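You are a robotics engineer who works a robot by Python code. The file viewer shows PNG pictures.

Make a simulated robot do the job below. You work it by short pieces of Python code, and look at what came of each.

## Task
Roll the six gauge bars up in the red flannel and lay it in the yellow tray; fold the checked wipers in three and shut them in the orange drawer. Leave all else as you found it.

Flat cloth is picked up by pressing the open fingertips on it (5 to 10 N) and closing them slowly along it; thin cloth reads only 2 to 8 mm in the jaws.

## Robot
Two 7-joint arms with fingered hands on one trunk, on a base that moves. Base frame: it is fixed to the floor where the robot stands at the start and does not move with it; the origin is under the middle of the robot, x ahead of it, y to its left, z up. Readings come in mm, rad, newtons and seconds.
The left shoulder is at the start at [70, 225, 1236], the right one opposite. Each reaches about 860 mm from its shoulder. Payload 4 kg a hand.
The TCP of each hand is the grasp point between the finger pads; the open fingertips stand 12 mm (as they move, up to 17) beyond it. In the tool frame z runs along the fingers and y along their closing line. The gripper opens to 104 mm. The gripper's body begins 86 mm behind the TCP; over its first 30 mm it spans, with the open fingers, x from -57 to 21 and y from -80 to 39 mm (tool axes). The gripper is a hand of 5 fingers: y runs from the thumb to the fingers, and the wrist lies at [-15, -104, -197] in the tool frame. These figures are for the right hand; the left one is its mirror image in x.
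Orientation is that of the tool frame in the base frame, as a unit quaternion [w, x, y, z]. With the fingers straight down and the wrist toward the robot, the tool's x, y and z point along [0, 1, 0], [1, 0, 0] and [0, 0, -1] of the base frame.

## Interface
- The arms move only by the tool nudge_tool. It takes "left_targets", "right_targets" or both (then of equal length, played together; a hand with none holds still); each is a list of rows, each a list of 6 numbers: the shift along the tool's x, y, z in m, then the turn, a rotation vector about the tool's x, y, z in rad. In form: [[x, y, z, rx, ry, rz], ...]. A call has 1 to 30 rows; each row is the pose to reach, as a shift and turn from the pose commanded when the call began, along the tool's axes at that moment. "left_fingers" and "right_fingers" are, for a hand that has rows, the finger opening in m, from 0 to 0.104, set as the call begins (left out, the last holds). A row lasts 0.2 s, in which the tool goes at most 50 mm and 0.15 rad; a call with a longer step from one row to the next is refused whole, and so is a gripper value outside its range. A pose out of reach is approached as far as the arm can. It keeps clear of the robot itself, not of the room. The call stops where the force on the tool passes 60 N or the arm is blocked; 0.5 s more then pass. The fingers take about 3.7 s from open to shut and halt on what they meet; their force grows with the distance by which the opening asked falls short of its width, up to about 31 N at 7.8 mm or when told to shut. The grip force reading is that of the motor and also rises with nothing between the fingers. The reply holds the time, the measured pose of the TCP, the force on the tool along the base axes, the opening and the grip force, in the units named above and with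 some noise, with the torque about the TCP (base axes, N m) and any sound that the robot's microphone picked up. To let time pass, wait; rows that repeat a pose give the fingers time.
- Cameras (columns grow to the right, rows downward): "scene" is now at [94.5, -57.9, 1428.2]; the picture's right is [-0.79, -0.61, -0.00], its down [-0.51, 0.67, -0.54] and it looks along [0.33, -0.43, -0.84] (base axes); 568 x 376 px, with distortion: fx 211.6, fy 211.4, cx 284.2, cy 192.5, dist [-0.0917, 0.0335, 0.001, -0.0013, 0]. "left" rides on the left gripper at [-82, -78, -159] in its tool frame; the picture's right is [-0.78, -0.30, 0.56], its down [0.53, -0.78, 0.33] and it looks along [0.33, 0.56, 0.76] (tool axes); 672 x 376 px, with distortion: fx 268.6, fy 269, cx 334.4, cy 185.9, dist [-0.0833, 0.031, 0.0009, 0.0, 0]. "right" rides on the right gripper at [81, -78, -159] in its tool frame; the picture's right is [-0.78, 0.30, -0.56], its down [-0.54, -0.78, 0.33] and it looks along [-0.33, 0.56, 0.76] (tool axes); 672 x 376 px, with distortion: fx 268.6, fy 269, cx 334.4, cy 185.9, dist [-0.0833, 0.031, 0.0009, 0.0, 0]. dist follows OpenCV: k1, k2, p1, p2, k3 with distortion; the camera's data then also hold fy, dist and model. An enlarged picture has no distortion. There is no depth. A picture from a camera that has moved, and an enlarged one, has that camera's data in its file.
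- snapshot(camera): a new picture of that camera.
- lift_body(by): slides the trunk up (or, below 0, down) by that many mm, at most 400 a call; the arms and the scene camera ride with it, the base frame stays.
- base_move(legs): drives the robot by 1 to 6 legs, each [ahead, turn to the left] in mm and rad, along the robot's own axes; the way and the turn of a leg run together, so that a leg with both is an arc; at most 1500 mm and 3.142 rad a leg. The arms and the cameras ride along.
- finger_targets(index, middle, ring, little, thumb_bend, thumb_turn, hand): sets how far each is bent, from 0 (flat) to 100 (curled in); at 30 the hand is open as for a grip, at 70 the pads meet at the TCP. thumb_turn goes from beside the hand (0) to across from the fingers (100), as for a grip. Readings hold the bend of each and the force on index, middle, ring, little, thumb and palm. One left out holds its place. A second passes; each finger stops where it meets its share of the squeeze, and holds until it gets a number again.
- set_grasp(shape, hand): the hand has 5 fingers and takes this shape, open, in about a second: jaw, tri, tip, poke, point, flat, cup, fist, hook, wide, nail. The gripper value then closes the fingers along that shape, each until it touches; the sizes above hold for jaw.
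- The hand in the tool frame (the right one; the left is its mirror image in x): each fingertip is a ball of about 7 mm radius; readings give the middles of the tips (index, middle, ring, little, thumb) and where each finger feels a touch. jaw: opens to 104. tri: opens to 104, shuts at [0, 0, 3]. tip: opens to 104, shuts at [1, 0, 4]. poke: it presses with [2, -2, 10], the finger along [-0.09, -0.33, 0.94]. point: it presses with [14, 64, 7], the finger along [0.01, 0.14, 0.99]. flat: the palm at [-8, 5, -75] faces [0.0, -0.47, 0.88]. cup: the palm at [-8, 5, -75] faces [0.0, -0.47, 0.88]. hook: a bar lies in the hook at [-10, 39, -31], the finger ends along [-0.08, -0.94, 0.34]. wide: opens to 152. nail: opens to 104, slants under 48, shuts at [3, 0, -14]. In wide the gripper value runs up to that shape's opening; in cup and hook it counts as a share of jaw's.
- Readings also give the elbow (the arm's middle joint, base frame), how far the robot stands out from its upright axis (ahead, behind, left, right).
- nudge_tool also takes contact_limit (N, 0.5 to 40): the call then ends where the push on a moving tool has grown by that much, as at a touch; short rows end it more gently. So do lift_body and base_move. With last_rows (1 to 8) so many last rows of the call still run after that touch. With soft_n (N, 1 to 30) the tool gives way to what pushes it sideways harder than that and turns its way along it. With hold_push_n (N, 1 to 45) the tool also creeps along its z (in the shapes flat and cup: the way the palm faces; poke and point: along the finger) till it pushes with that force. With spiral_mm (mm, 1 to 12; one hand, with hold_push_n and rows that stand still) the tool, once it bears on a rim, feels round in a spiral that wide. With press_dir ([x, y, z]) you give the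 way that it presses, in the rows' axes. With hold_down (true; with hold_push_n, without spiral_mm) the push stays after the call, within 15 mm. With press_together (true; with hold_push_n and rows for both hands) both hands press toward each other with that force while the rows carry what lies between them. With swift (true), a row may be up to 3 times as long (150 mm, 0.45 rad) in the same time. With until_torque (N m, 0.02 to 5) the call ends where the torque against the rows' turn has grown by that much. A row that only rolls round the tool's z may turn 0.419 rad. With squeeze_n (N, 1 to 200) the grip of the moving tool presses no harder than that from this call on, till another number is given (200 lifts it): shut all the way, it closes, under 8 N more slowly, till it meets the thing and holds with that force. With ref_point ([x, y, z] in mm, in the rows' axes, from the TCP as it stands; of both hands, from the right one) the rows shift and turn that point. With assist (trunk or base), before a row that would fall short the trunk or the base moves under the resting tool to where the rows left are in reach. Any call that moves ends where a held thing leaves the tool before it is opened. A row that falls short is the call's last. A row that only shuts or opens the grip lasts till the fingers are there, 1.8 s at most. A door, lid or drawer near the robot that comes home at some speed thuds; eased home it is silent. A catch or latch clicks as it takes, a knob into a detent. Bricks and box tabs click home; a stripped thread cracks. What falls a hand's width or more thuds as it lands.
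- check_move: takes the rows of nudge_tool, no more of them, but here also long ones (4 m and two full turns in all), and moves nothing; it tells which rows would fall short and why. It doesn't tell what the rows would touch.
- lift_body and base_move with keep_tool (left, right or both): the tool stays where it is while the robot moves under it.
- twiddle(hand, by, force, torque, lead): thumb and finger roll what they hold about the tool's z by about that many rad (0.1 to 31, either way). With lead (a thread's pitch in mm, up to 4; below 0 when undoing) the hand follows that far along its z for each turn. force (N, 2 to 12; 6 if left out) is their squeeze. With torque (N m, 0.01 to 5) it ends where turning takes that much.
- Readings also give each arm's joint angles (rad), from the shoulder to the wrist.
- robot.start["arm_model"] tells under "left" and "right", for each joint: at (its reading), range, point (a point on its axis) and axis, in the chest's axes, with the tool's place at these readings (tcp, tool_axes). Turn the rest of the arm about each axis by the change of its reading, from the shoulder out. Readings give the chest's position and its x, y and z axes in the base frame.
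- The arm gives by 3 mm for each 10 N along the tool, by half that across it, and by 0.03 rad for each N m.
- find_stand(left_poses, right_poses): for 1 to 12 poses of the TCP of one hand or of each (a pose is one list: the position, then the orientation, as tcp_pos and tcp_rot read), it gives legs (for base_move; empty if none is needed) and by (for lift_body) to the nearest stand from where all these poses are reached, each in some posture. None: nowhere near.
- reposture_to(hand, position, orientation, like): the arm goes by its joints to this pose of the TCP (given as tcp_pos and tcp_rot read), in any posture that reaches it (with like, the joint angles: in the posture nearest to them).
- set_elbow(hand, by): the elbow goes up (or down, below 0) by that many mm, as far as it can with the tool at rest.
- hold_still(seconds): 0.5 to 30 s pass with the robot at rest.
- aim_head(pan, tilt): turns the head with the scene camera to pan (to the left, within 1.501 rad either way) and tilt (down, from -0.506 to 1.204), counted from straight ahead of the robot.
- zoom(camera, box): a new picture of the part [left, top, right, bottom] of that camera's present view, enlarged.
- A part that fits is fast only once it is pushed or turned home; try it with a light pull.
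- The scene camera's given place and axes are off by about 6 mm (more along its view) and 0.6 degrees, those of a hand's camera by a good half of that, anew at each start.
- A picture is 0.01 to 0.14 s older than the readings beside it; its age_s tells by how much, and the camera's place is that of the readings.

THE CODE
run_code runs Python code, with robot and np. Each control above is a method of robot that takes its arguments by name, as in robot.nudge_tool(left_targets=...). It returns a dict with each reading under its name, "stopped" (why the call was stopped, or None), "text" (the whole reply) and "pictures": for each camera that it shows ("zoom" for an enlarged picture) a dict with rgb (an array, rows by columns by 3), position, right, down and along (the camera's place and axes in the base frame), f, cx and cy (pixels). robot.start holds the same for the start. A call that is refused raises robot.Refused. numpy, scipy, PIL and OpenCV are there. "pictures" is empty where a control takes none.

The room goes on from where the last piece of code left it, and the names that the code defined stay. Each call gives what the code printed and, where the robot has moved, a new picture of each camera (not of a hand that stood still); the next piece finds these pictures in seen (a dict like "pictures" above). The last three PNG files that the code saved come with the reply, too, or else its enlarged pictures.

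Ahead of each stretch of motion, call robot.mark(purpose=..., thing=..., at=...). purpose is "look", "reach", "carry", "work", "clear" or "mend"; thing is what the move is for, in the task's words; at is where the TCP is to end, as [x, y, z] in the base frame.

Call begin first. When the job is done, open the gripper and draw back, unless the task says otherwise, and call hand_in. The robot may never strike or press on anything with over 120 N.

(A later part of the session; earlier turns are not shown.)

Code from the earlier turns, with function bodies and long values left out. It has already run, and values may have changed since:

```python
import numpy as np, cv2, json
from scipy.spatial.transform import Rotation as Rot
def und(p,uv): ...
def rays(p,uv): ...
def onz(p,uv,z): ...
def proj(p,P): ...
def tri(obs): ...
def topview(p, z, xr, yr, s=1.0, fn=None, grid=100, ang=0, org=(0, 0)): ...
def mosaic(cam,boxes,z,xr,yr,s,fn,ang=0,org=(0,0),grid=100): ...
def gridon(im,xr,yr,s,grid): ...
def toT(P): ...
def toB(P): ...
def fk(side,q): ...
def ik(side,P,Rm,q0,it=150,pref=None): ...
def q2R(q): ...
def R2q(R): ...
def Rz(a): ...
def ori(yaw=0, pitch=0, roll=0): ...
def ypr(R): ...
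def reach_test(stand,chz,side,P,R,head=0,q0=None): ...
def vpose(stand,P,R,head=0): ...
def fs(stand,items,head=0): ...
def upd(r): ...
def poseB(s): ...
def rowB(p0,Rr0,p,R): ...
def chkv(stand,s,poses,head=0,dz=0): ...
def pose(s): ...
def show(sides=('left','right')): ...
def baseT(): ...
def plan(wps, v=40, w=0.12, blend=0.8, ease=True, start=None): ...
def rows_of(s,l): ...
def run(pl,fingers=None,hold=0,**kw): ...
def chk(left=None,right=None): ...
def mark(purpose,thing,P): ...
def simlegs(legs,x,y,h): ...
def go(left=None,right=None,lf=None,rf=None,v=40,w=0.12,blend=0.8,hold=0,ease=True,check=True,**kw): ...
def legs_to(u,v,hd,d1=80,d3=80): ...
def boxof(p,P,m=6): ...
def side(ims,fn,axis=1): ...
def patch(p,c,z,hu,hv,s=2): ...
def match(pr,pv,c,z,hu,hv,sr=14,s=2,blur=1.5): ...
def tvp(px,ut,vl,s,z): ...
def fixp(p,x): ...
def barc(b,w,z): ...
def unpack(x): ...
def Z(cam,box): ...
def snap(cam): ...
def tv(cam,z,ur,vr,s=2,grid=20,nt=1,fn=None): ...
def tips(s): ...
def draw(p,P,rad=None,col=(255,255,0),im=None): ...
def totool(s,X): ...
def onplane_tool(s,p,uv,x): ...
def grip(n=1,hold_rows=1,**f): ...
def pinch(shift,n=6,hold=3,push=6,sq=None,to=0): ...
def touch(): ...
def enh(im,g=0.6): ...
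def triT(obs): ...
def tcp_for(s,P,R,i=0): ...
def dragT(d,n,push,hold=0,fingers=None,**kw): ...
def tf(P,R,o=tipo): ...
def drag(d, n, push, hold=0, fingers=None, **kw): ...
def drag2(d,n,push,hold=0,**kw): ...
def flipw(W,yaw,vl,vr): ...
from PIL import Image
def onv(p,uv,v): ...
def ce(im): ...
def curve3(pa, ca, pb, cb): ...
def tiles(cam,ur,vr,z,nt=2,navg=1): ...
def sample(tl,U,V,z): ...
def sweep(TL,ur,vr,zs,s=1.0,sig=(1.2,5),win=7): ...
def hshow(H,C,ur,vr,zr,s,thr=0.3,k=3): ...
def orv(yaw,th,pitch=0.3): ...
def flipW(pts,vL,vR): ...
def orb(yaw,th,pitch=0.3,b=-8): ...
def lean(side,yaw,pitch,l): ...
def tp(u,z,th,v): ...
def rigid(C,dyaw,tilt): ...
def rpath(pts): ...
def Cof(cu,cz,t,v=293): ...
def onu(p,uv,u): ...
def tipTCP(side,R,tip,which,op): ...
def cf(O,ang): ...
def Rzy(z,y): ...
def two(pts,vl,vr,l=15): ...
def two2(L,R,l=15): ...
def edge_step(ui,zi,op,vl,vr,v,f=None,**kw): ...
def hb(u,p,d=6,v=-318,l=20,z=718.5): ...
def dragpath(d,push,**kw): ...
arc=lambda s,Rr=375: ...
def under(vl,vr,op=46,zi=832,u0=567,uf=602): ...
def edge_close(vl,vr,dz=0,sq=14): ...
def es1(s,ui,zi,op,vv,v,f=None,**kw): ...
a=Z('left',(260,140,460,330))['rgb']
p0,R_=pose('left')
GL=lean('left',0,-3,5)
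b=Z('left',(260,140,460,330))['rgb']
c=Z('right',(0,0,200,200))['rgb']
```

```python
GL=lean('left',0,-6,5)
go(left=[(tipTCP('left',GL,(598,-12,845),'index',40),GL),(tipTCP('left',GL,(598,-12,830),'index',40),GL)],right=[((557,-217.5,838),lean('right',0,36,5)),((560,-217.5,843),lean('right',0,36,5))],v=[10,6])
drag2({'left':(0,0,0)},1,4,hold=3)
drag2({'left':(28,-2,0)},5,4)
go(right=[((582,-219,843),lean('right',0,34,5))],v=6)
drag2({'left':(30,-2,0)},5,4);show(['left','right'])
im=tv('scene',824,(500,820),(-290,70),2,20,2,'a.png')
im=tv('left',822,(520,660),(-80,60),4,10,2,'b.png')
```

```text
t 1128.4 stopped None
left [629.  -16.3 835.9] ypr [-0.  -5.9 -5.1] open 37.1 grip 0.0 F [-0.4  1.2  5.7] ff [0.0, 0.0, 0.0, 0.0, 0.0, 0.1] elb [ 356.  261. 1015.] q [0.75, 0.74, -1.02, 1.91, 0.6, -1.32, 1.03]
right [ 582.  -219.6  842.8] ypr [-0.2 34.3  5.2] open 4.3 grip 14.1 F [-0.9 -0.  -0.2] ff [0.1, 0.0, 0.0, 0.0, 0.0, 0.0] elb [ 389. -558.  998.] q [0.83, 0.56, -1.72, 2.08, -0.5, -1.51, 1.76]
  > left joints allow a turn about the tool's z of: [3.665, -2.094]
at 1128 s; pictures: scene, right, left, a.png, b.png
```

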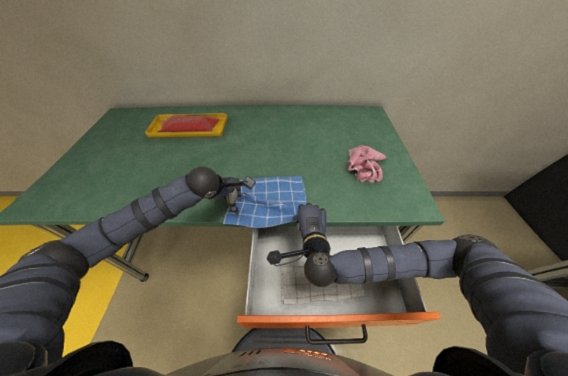

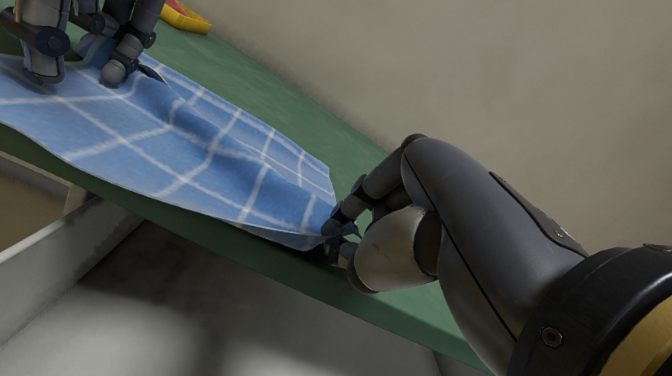

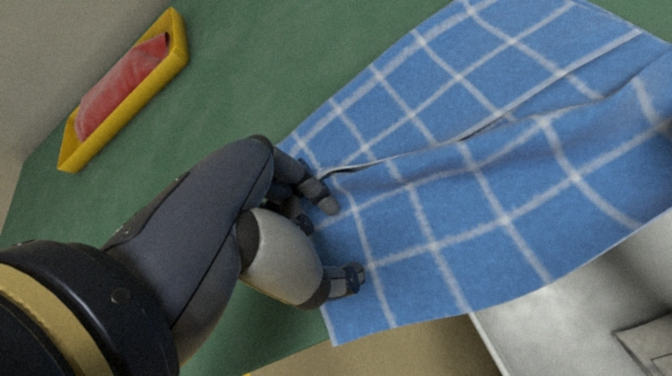

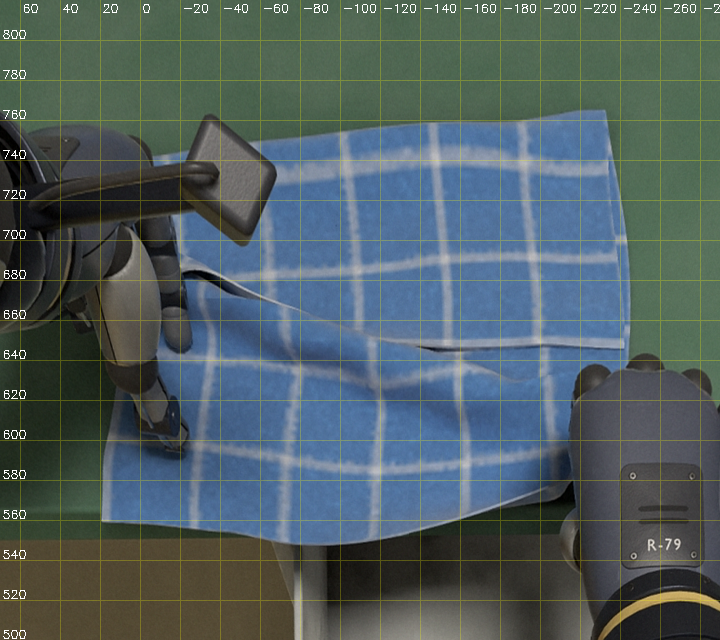

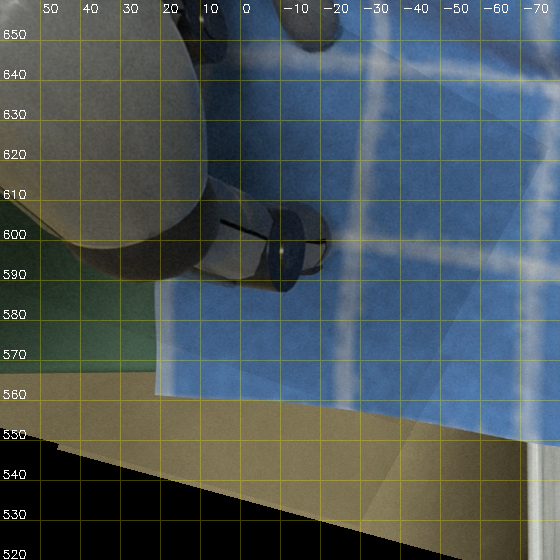

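```python
go(left=[(tipTCP('left',GL,(645,-12,846),'index',40),GL),(tipTCP('left',GL,(592,1,846),'index',40),GL),(tipTCP('left',GL,(591,1,830),'index',40),GL)],v=[8,14,6],lf=40)
drag2({'left':(0,0,0)},1,4,hold=3)
drag2({'left':(-14,0,0)},4,4,hold=1);print(tips('left')[[0,4]])
im=tv('left',822,(520,660),(-80,60),4,10,2,'b.png')
def roll_press(sides,p_end=36,push=3.5,n=8):
    a={}
    for s in sides:
        p,R=pose(s);c=tips(s)[0];rows=[]
        p0=np.degrees(np.arctan2(R[0,2],-R[2,2]))
        for i in range(1,n+3):
            f=min(1,i/n);f=f*f*(3-2*f)*0.5+f*0.5
            Q=Rot.from_rotvec([0,-np.radians((p_end-p0)*f),0]).as_matrix()
            P=c+Q@(p-c);Rn=Q@R
            rows.append([float(x) for x in np.r_[R.T@(P-p)/1000,Rot.from_matrix(R.T@Rn).as_rotvec()]])
        a[s+'_targets']=rows
    pd=R.T@np.array([0,0,-1.]);pd[0]=0
    return upd(robot.nudge_tool(**a,hold_push_n=push,press_dir=[float(x) for x in pd/np.linalg.norm(pd)]))
roll_press(['left']);show(['left']);print(tips('left')[[0,4]])
b=Z('left',(260,140,460,330))['rgb'];c=Z('right',(0,0,200,200))['rgb'];side([b,c],'a.png')
```

```text
[[576.31  -0.03 829.71]
 [522.63  -0.04 835.63]]
t 1135.9 stopped None
left [554.5   1.1 814.6] ypr [-0.3 35.8 -4.8] open 41.3 grip 0.0 F [2.1 1.6 2.2] ff [0.1, 0.0, 0.0, 0.0, 0.0, 0.1] elb [212. 301. 981.] q [0.13, 0.91, -1.05, 2.16, -0.79, -1.01, 1.66]
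  > left joints allow a turn about the tool's z of: [1.745, -2.269]
[[579.61   0.38 828.54]
 [533.71   0.61 795.44]]
at 1136 s; pictures: scene, left, b.png, a.png
```

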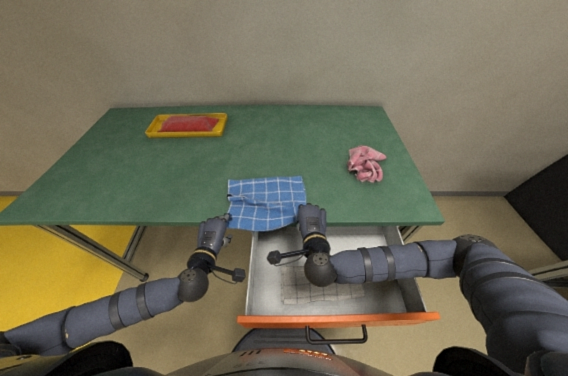

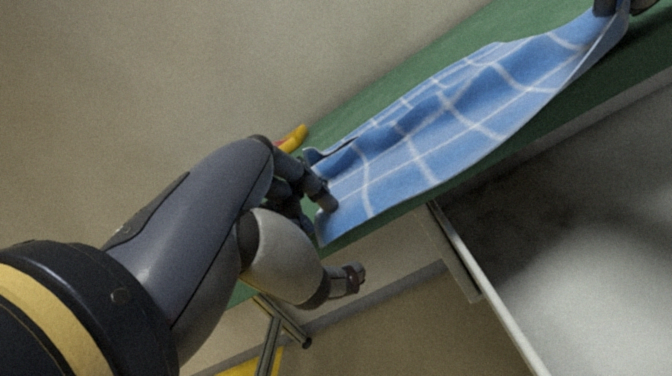

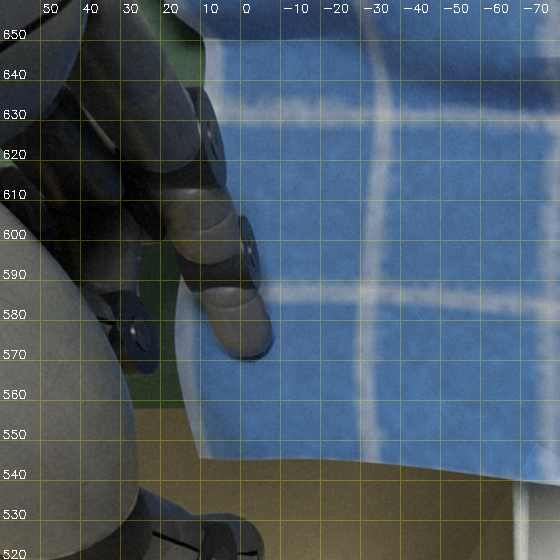

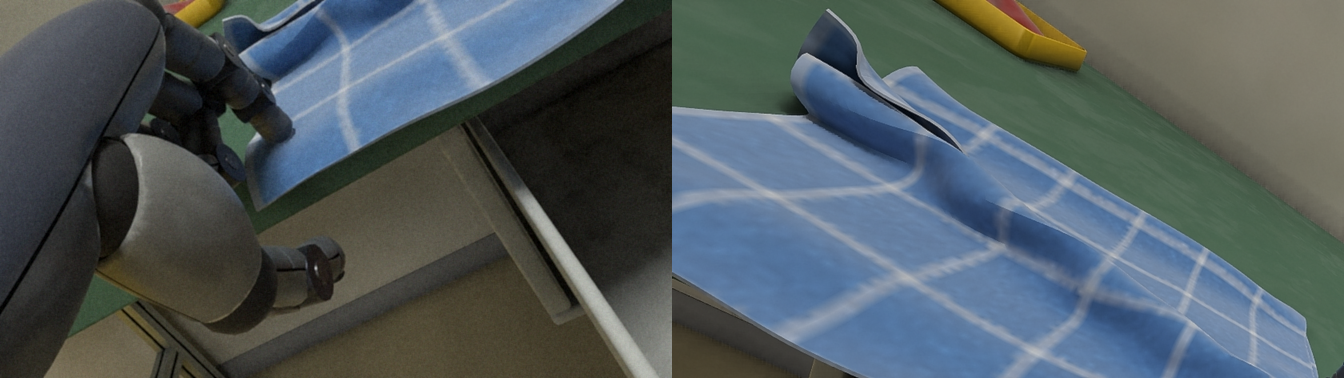

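```python
show(['left','right'])
```

```text
t 1135.9 stopped None
left [554.5   1.1 814.6] ypr [-0.3 35.8 -4.8] open 41.3 grip 0.0 F [2.1 1.6 2.2] ff [0.1, 0.0, 0.0, 0.0, 0.0, 0.1] elb [212. 301. 981.] q [0.13, 0.91, -1.05, 2.16, -0.79, -1.01, 1.66]
right [ 582.3 -219.6  842.5] ypr [-0.2 34.3  5.2] open 4.3 grip 13.9 F [-0.8 -0.  -0.1] ff [0.1, 0.0, 0.0, 0.0, 0.1, 0.0] elb [ 389. -558.  998.] q [0.83, 0.56, -1.72, 2.08, -0.5, -1.51, 1.76]
  > left joints allow a turn about the tool's z of: [1.745, -2.269]
at 1136 s; pictures: none, as the robot has not moved
```

```python
print(tips('left'))
a=snap('left');b=snap('scene');c=snap('right')
Image.fromarray(a['rgb']).save('a.png');Image.fromarray(b['rgb']).save('b.png')
z=Z('scene',(170,130,400,300));Image.fromarray(z['rgb']).save('c.png')
```

```text
[[579.61   0.38 828.54]
 [524.18  14.16 850.1 ]
 [518.17  30.24 853.09]
 [514.05  41.72 857.68]
 [533.71   0.61 795.44]]
at 1136 s; pictures: a.png, b.png, c.png
```

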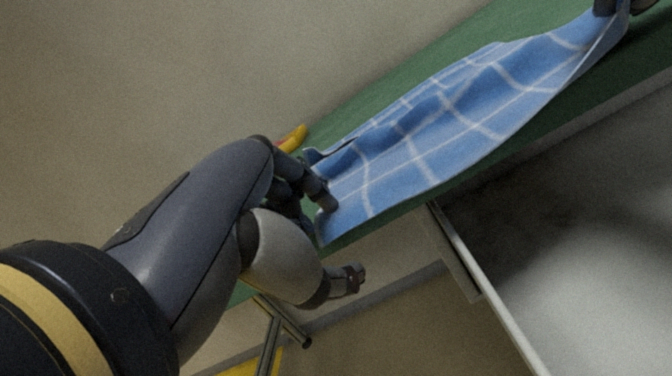

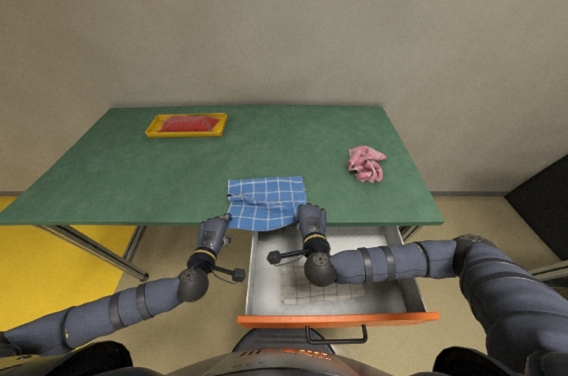

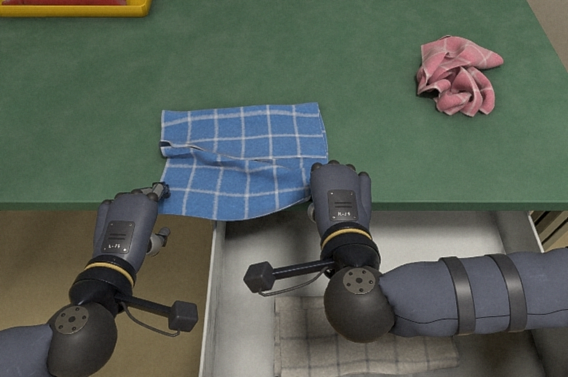

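```python
GL=lean('left',0,36,5);GR=lean('right',0,36,5)
mark('reach','blue checked wiper, near hem',(558,0,829))
es1('left',577,828.5,24,0.5,2.6,hold=1,squeeze_n=200);show(['left']);print(tips('left')[[0,4]].round(1))
z=Z('left',(260,140,420,320));Image.fromarray(z['rgb']).save('c.png')
```

```text
t 1137.2 stopped None
left [559.5   1.2 820.3] ypr [-0.3 35.8 -4.8] open 24.2 grip 11.9 F [2.  2.1 3.4] ff [0.1, 0.1, 0.0, 0.0, 0.0, 0.1] elb [215. 301. 982.] q [0.14, 0.91, -1.04, 2.17, -0.77, -1.01, 1.64]
  > left joints allow a turn about the tool's z of: [1.745, -2.269]
[[576.    1.4 828. ]
 [549.1   1.3 809.9]]
at 1137 s; pictures: scene, left, c.png
```

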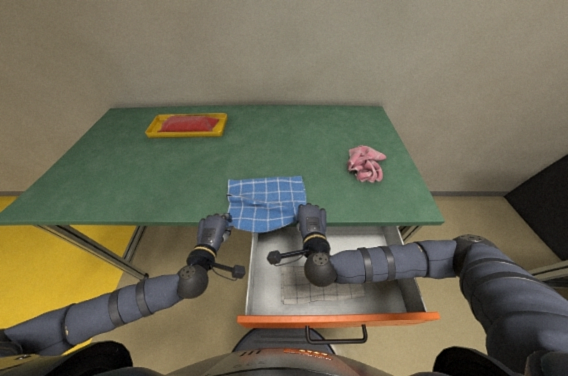

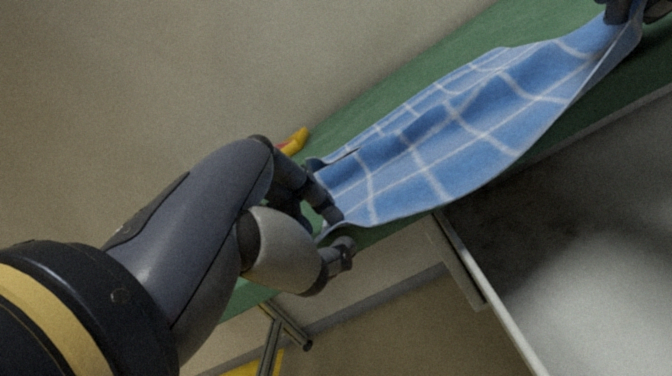

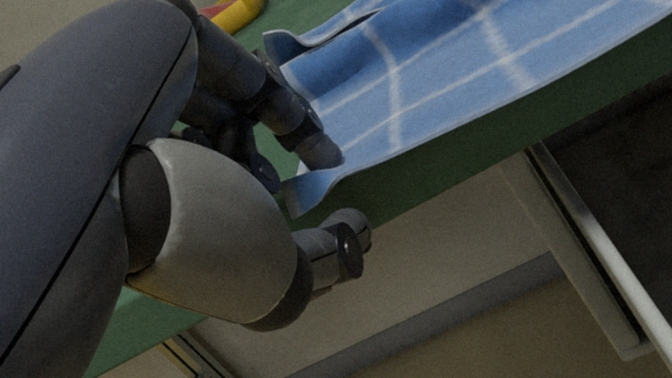

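```python
es1('left',569,831,11,0.5,3,f=0,hold=0,squeeze_n=14)
es1('left',564,833,2,0.5,3,f=0,hold=3,squeeze_n=14);show(['left']);print(tips('left')[[0,4]].round(1))
z=Z('left',(260,140,420,320));Image.fromarray(z['rgb']).save('c.png')
```

```text
t 1140.3 stopped None
left [555.4   1.  831. ] ypr [-0.3 36.  -4.8] open 9.8 grip 13.8 F [1.6 1.7 0.3] ff [0.0, 0.1, 0.0, 0.1, 0.1, 0.0] elb [214. 304. 985.] q [0.14, 0.92, -1.04, 2.21, -0.75, -1.03, 1.62]
  > left joints allow a turn about the tool's z of: [1.745, -2.094]
[[564.8  -2.2 834.3]
 [551.6  -0.9 828.6]]
at 1140 s; pictures: scene, left, c.png
```

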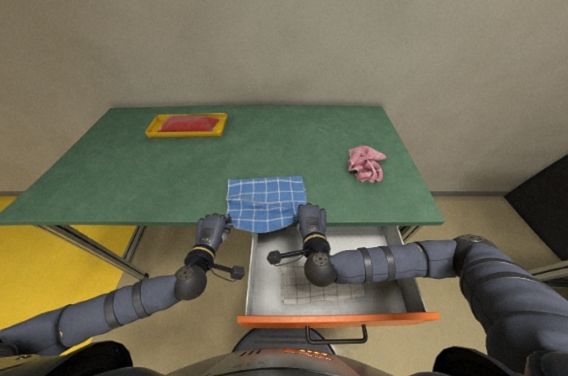

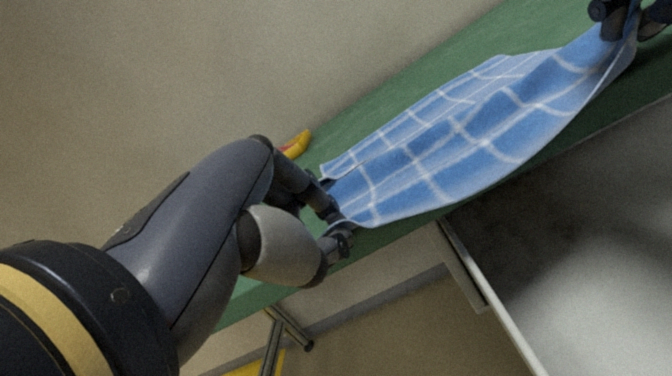

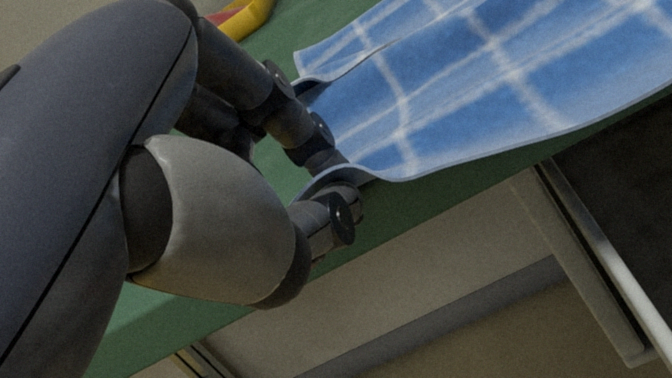

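```python
tv('scene',824,(500,820),(-300,80),s=2.5,grid=20,fn='a.png')
z=Z('scene',(210,160,330,250));Image.fromarray(z['rgb']).save('b.png')
z=snap('right');Image.fromarray(z['rgb']).save('c.png')
print(tips('right')[[0,4]].round(1))
```

```text
[[ 587.9 -217.3  842.8]
 [ 580.7 -224.4  840.1]]
at 1140 s; pictures: a.png, b.png, c.png
```

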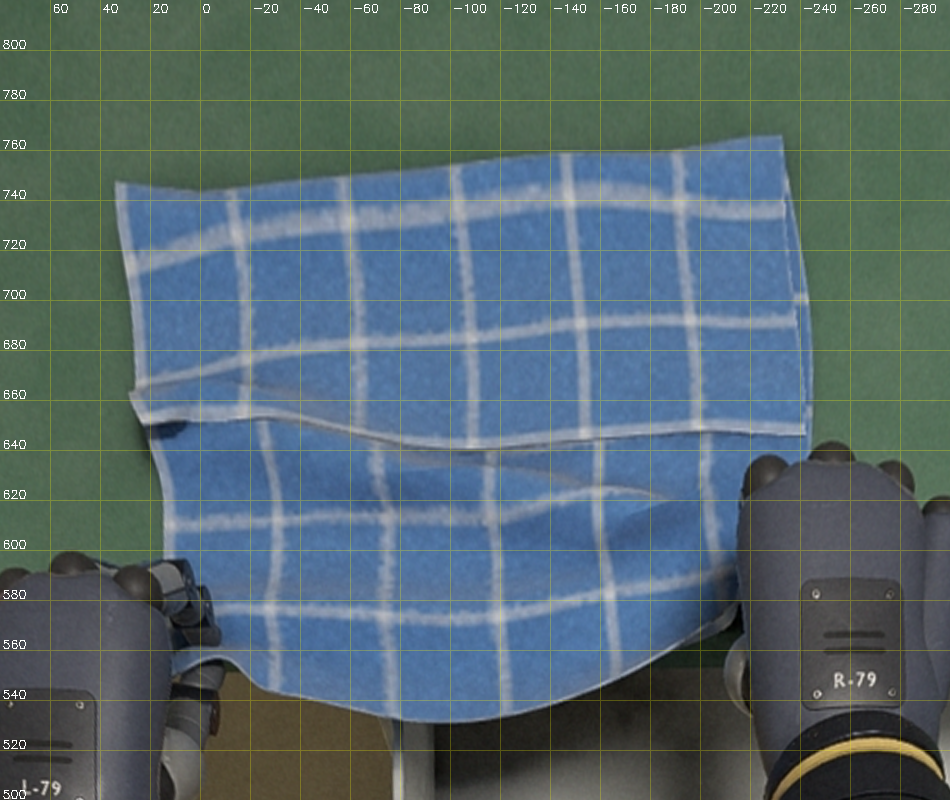

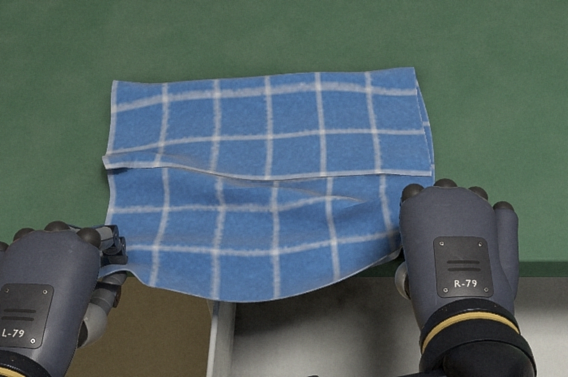

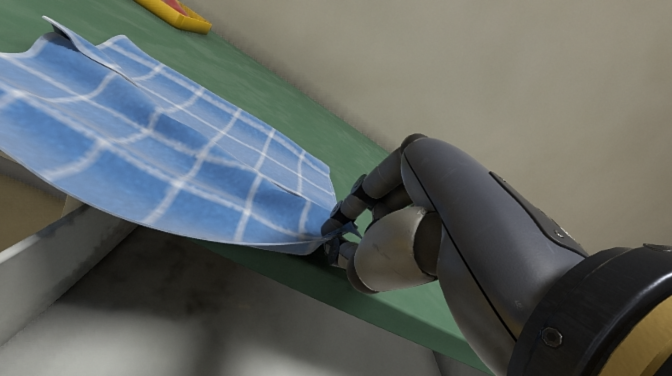

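```python
mark('work','blue checked wiper, draw flat',(525,-115,842))
go(**two2([(519,3,14,27)],[(530,-228,14,27)],l=6),v=8,w=0.06,hold=1);show()
tv('scene',824,(480,800),(-300,80),s=2.5,grid=20,fn='a.png')
```

```text
t 1142.3 stopped None
left [519.1   2.7 840.6] ypr [ 0.3 27.3 -6.1] open 9.8 grip 13.9 F [2.3 1.  0.5] ff [0.1, 0.1, 0.0, 0.0, 0.1, 0.0] elb [ 211.  319. 1003.] q [0.13, 1.0, -1.03, 2.36, -0.53, -1.12, 1.52]
right [ 530.5 -227.5  841.2] ypr [ 0.1 26.8  6. ] open 4.3 grip 14.5 F [-0.6  1.5 -0.7] ff [0.1, 0.0, 0.0, 0.0, 0.0, 0.0] elb [ 379. -571.  998.] q [0.81, 0.61, -1.74, 2.24, -0.4, -1.59, 1.74]
  > left joints allow a turn about the tool's z of: [1.571, -1.745]
  > right joints allow a turn about the tool's z of: [1.396, -1.92]
at 1143 s; pictures: scene, right, left, a.png
```

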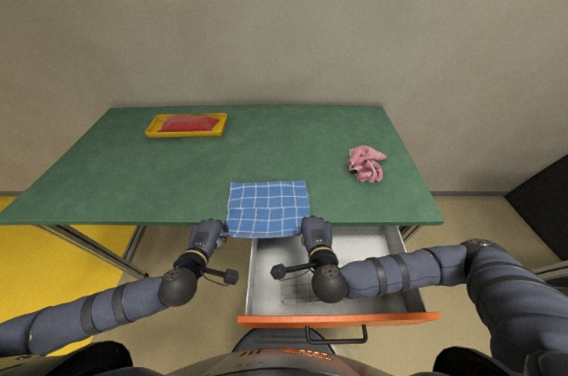

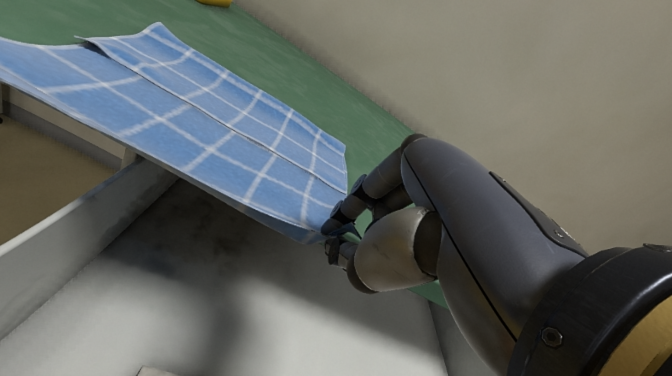

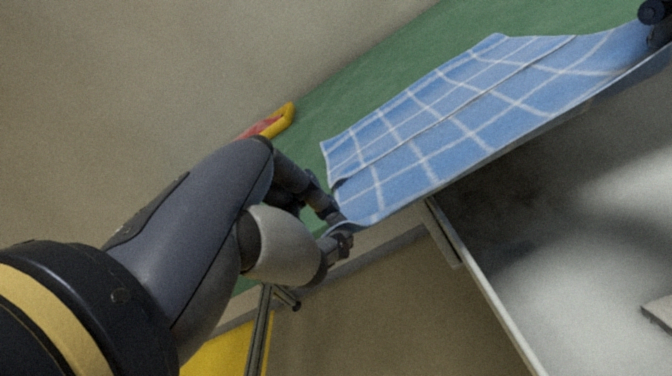

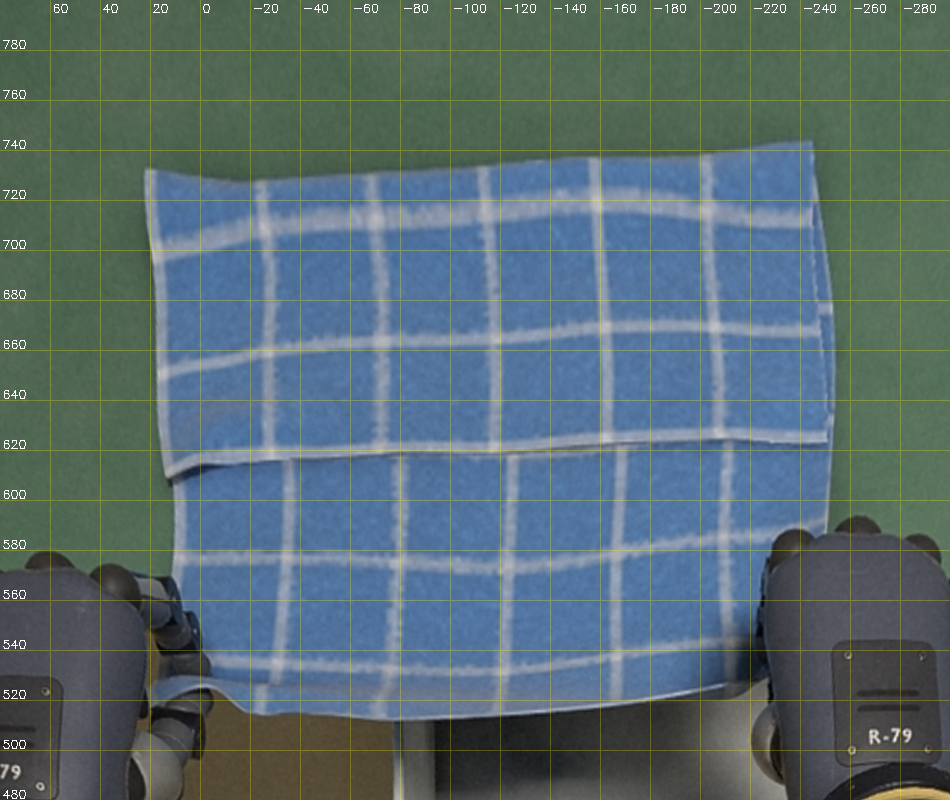

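```python
mark('work','blue checked wiper, fold near third',(695,-113,848))
arc=[(535,45,20),(568,74,10),(608,84,0),(648,73,-14),(676,47,-28),(689,22,-38)]
L=[(u,3+3*i/5,h,p) for i,(u,h,p) in enumerate(arc)]
Rr=[(u+11,-228+3*i/5,h,p) for i,(u,h,p) in enumerate(arc)]
go(**two2(L,Rr,l=6),v=22,w=0.12,hold=1);show()
tv('scene',824,(520,800),(-300,80),s=2.5,grid=20,fn='a.png')
```

```text
t 1146.0 stopped None
left [688.9   6.  848.4] ypr [ -0.3 -38.3  -6. ] open 9.8 grip 14.2 F [ 2.5 -0.1 -1.1] ff [0.0, 0.1, 0.0, 0.0, 0.1, 0.0] elb [ 447.  172. 1049.] q [1.04, 0.42, -0.94, 1.09, 1.05, -1.64, 0.55]
right [ 699.6 -224.9  849.1] ypr [ -0.1 -38.2   5.9] open 3.9 grip 13.9 F [-0.   0.3  0.4] ff [0.0, 0.1, 0.0, 0.0, 0.0, 0.1] elb [ 485. -441. 1085.] q [1.21, 0.19, -1.26, 0.92, 1.22, -1.5, 0.74]
  > left joints allow a turn about the tool's z of: [1.047, -1.222]
  > right joints allow a turn about the tool's z of: [0.698, -1.047]
at 1146 s; pictures: scene, right, left, a.png
```

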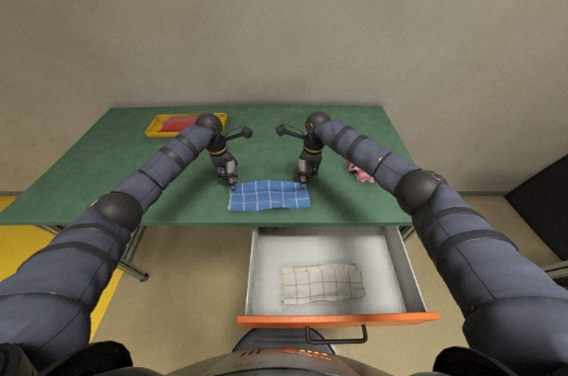

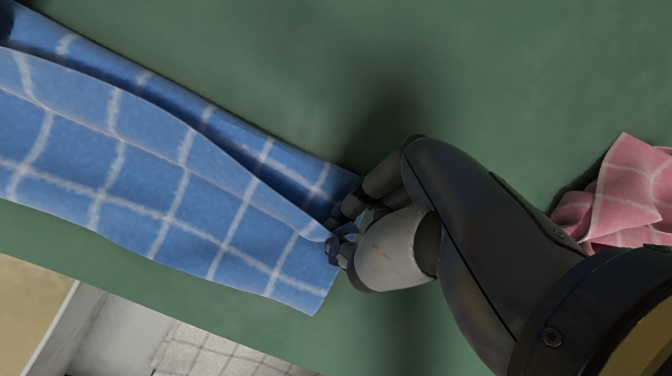

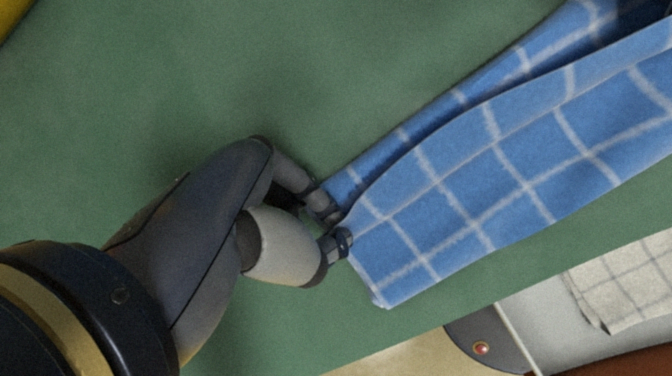

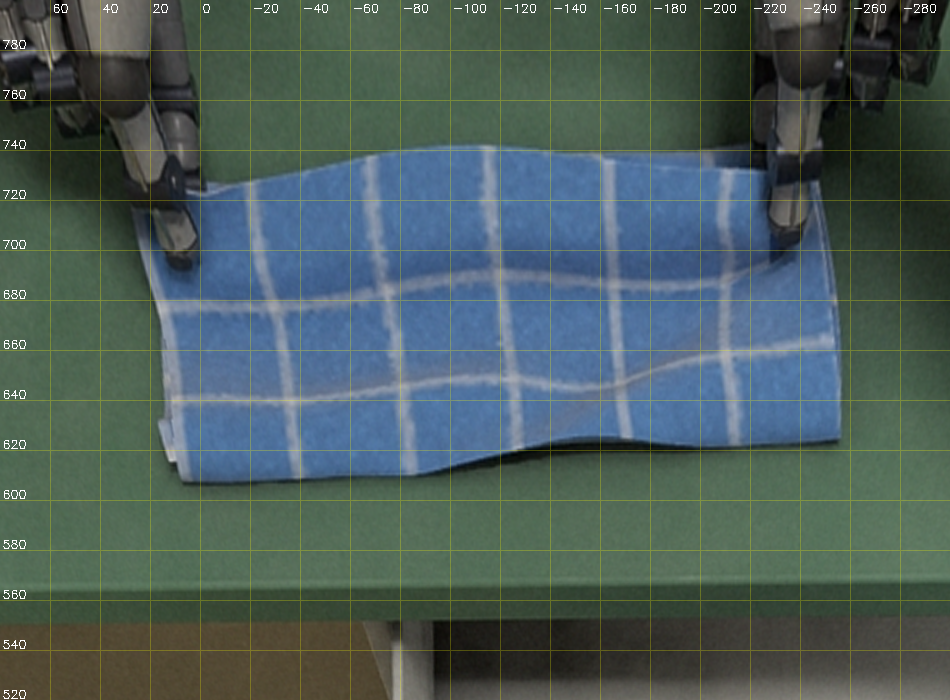

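```python
mark('clear','blue checked wiper',(700,-113,870))
go(**two2([(691,6,19,-38)],[(702,-225,19,-38)],l=6),lf=17,rf=17,v=3,hold=2,ease=False,squeeze_n=200)
go(**two2([(698,30,20,-38),(700,55,26,-34)],[(709,-254,20,-38),(711,-282,26,-34)],l=6),v=12,hold=1);show()
tv('scene',824,(520,800),(-300,80),s=2.5,grid=20,fn='a.png')
```

```text
t 1149.3 stopped None
left [699.6  54.6 853.2] ypr [  0.1 -33.9  -6. ] open 17.9 grip 0.1 F [ 1.1 -1.2 -0.8] ff [0.1, 0.0, 0.0, 0.1, 0.0, 0.0] elb [ 433.  204. 1056.] q [1.03, 0.53, -0.94, 1.14, 1.06, -1.58, 0.5]
right [ 710.9 -282.7  853. ] ypr [  0.1 -33.6   6.4] open 18.3 grip 0.0 F [ 0.2  0.5 -0.2] ff [0.0, 0.1, 0.1, 0.1, 0.0, 0.0] elb [ 472. -492. 1083.] q [1.19, 0.35, -1.23, 1.05, 1.19, -1.46, 0.71]
  > left joints allow a turn about the tool's z of: [1.047, -1.396]
  > right joints allow a turn about the tool's z of: [1.047, -1.047]
at 1149 s; pictures: scene, right, left, a.png
```

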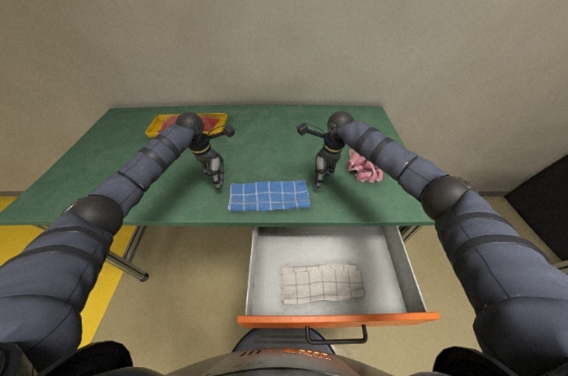

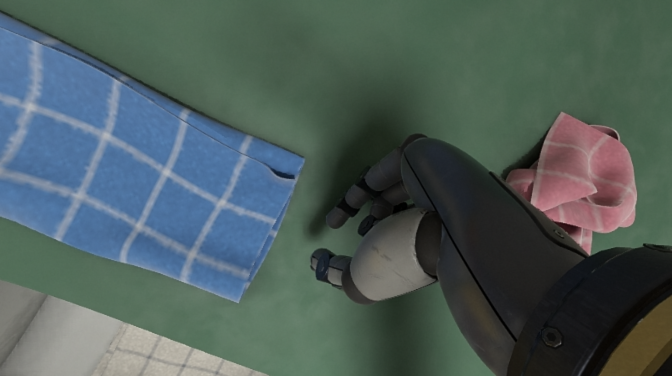

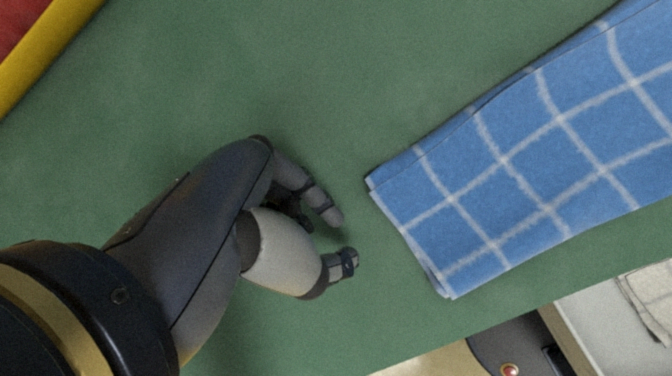

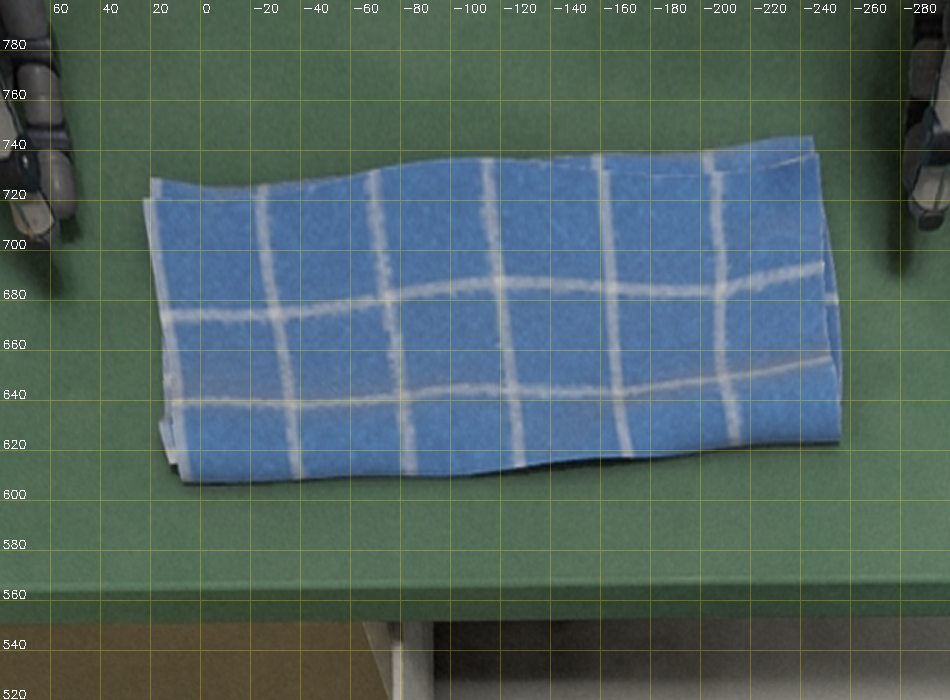

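```python
L_=lean('left',0,-2,5);R_=lean('right',0,-2,5)
tl=(636,-13);tr=(650,-231)
mark('reach','blue checked wiper, folded',(620,-122,838))
Lw=[((680,45,872),lean('left',0,-22,6)),(tipTCP('left',L_,(tl[0]+2,tl[1]+3,858),'index',34),L_),(tipTCP('left',L_,(*tl,836),'index',34),L_)]
Rw=[((692,-275,872),lean('right',0,-22,6)),(tipTCP('right',R_,(tr[0]+2,tr[1]-3,858),'index',34),R_),(tipTCP('right',R_,(*tr,836),'index',34),R_)]
go(left=Lw,right=Rw,lf=34,rf=34,v=16,w=0.1,hold=1,blend=0.5);show()
print(tips('left')[[0,4]].round(1),tips('right')[[0,4]].round(1))
drag2({'left':(0,0,0),'right':(0,0,0)},4,4.5);show()
print(tips('left')[[0,4]].round(1),tips('right')[[0,4]].round(1))
```

```text
t 1151.8 stopped None
left [611.3 -12.6 841. ] ypr [ 0.2 -2.2 -5. ] open 33.5 grip 0.0 F [2.  0.8 1.1] ff [0.0, 0.0, 0.1, 0.0, 0.1, 0.1] elb [ 335.  270. 1005.] q [0.65, 0.77, -0.97, 2.02, 0.49, -1.33, 1.06]
right [ 625.8 -230.8  840.3] ypr [-0.2 -2.3  5.1] open 33.1 grip 0.1 F [-1.6 -0.4 -0.7] ff [0.0, 0.1, 0.0, 0.0, 0.0, 0.0] elb [ 426. -556. 1046.] q [1.02, 0.56, -1.41, 1.88, 0.52, -1.35, 1.39]
  > left joints allow a turn about the tool's z of: [3.84, -1.92]
  > right joints allow a turn about the tool's z of: [1.92, -3.84]
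[[634.6 -13.2 835.7]
 [587.6 -12.4 839.1]] [[ 649.5 -230.9  835.3]
 [ 601.  -230.8  838.5]]
t 1153.1 stopped None
left [611.6 -12.3 835.8] ypr [ 0.2 -2.1 -5.1] open 33.5 grip 0.1 F [1.5 0.3 2. ] ff [0.1, 0.1, 0.0, 0.0, 0.1, 0.0] elb [ 333.  269. 1004.] q [0.65, 0.77, -0.97, 2.01, 0.48, -1.31, 1.06]
right [ 626.5 -229.9  834.4] ypr [-0.2 -1.9  5.1] open 33.1 grip 0.1 F [-1.8 -0.7  4.6] ff [0.1, 0.0, 0.0, 0.0, 0.0, 0.0] elb [ 425. -554. 1043.] q [1.01, 0.55, -1.41, 1.87, 0.5, -1.34, 1.39]
  > left joints allow a turn about the tool's z of: [3.84, -1.92]
  > right joints allow a turn about the tool's z of: [1.92, -3.84]
[[634.9 -12.8 830.6]
 [587.9 -12.  833.8]] [[ 649.4 -229.4  830.5]
 [ 601.7 -229.8  832.4]]
at 1153 s; pictures: scene, right, left
```

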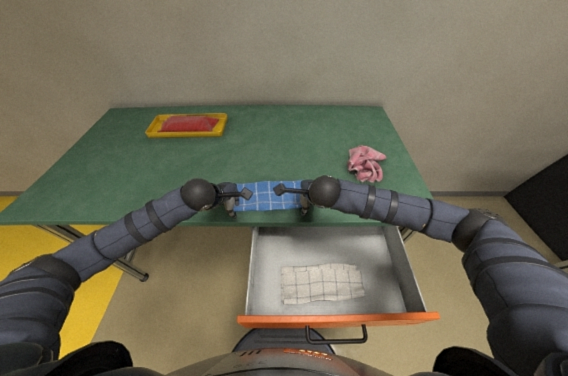

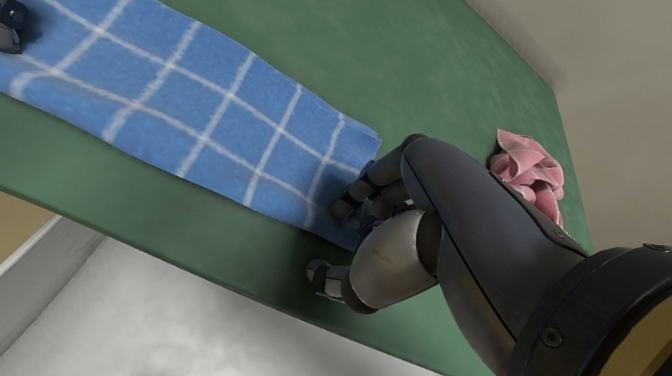

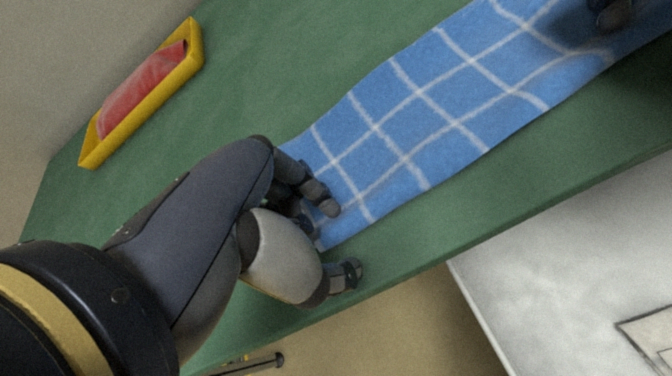

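```python
mark('work','blue checked wiper, folded: draw to the edge',(545,-122,835))
drag2({'left':(-66,0,0),'right':(-81,0,0)},11,4.5,hold=1);show()
print(tips('left')[[0,4]].round(1),tips('right')[[0,4]].round(1))
tv('scene',824,(480,760),(-300,80),s=2.5,grid=20,fn='a.png')
```

```text
t 1156.0 stopped None
left [545.2 -12.8 833.1] ypr [ 0.  -2.1 -5.1] open 31.6 grip 0.0 F [-0.   0.3  2.5] ff [0.1, 0.0, 0.0, 0.1, 0.1, 0.0] elb [ 299.  290. 1002.] q [0.52, 0.86, -0.98, 2.22, 0.39, -1.37, 1.16]
right [ 544.3 -230.   832.5] ypr [-0.2 -2.2  5. ] open 33.5 grip 0.0 F [-0.2 -0.8 -0.2] ff [0.1, 0.1, 0.0, 0.0, 0.0, 0.0] elb [ 403. -569. 1024.] q [0.91, 0.6, -1.44, 2.13, 0.38, -1.5, 1.52]
  > left joints allow a turn about the tool's z of: [4.189, -0.698]
  > right joints allow a turn about the tool's z of: [1.571, -4.363]
[[566.2 -13.2 828.3]
 [519.5 -13.5 831.4]] [[ 567.1 -229.5  828.4]
 [ 519.5 -230.   830.6]]
at 1156 s; pictures: scene, right, left, a.png
```

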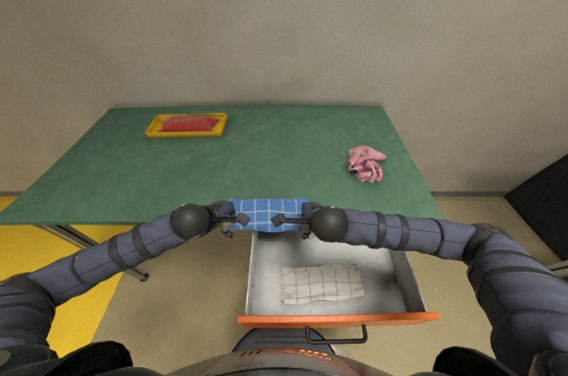

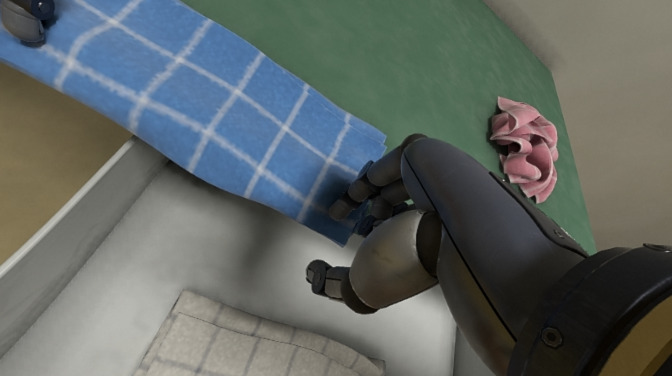

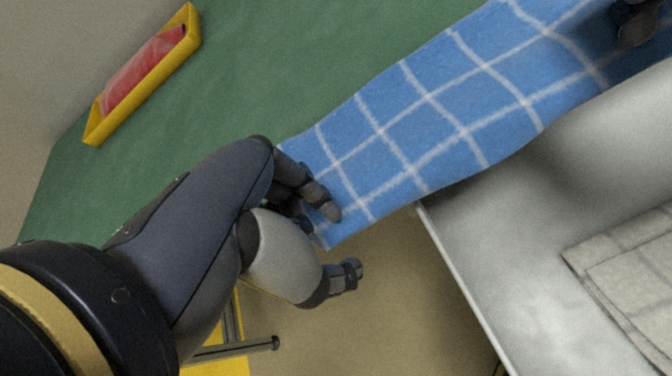

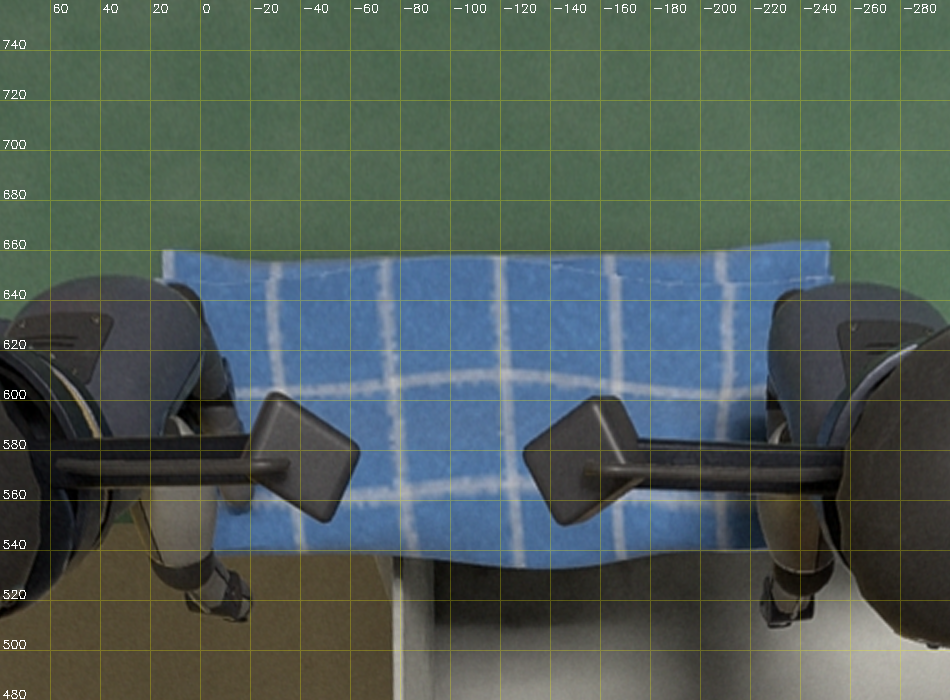

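```python
mark('reach','blue checked wiper, folded',(577,-122,820))
under(-13,-230,op=52,zi=838,u0=567,uf=604);show()
print(tips('left')[[0,4]].round(1),tips('right')[[0,4]].round(1))
```

```text
t 1159.2 stopped None
left [575.1 -12.4 820.3] ypr [-0.1 36.1 -5. ] open 53.0 grip 0.0 F [2.  1.1 0.2] ff [0.0, 0.1, 0.1, 0.1, 0.1, 0.0] elb [228. 288. 970.] q [0.19, 0.85, -1.06, 2.13, -0.74, -1.02, 1.6]
right [ 575.4 -230.7  820.5] ypr [ 0.3 35.9  4.9] open 52.6 grip 0.1 F [-0.7 -0.2 -0.4] ff [0.1, 0.0, 0.0, 0.0, 0.0, 0.0] elb [ 372. -566.  988.] q [0.77, 0.59, -1.73, 2.05, -0.6, -1.47, 1.8]
  > left joints allow a turn about the tool's z of: [1.92, -2.269]
  > right joints allow a turn about the tool's z of: [1.745, -2.094]
[[604.3 -12.5 836.6]
 [548.8 -12.6 797.2]] [[ 604.1 -229.4  837.2]
 [ 550.  -230.3  797.7]]
at 1159 s; pictures: scene, right, left
```

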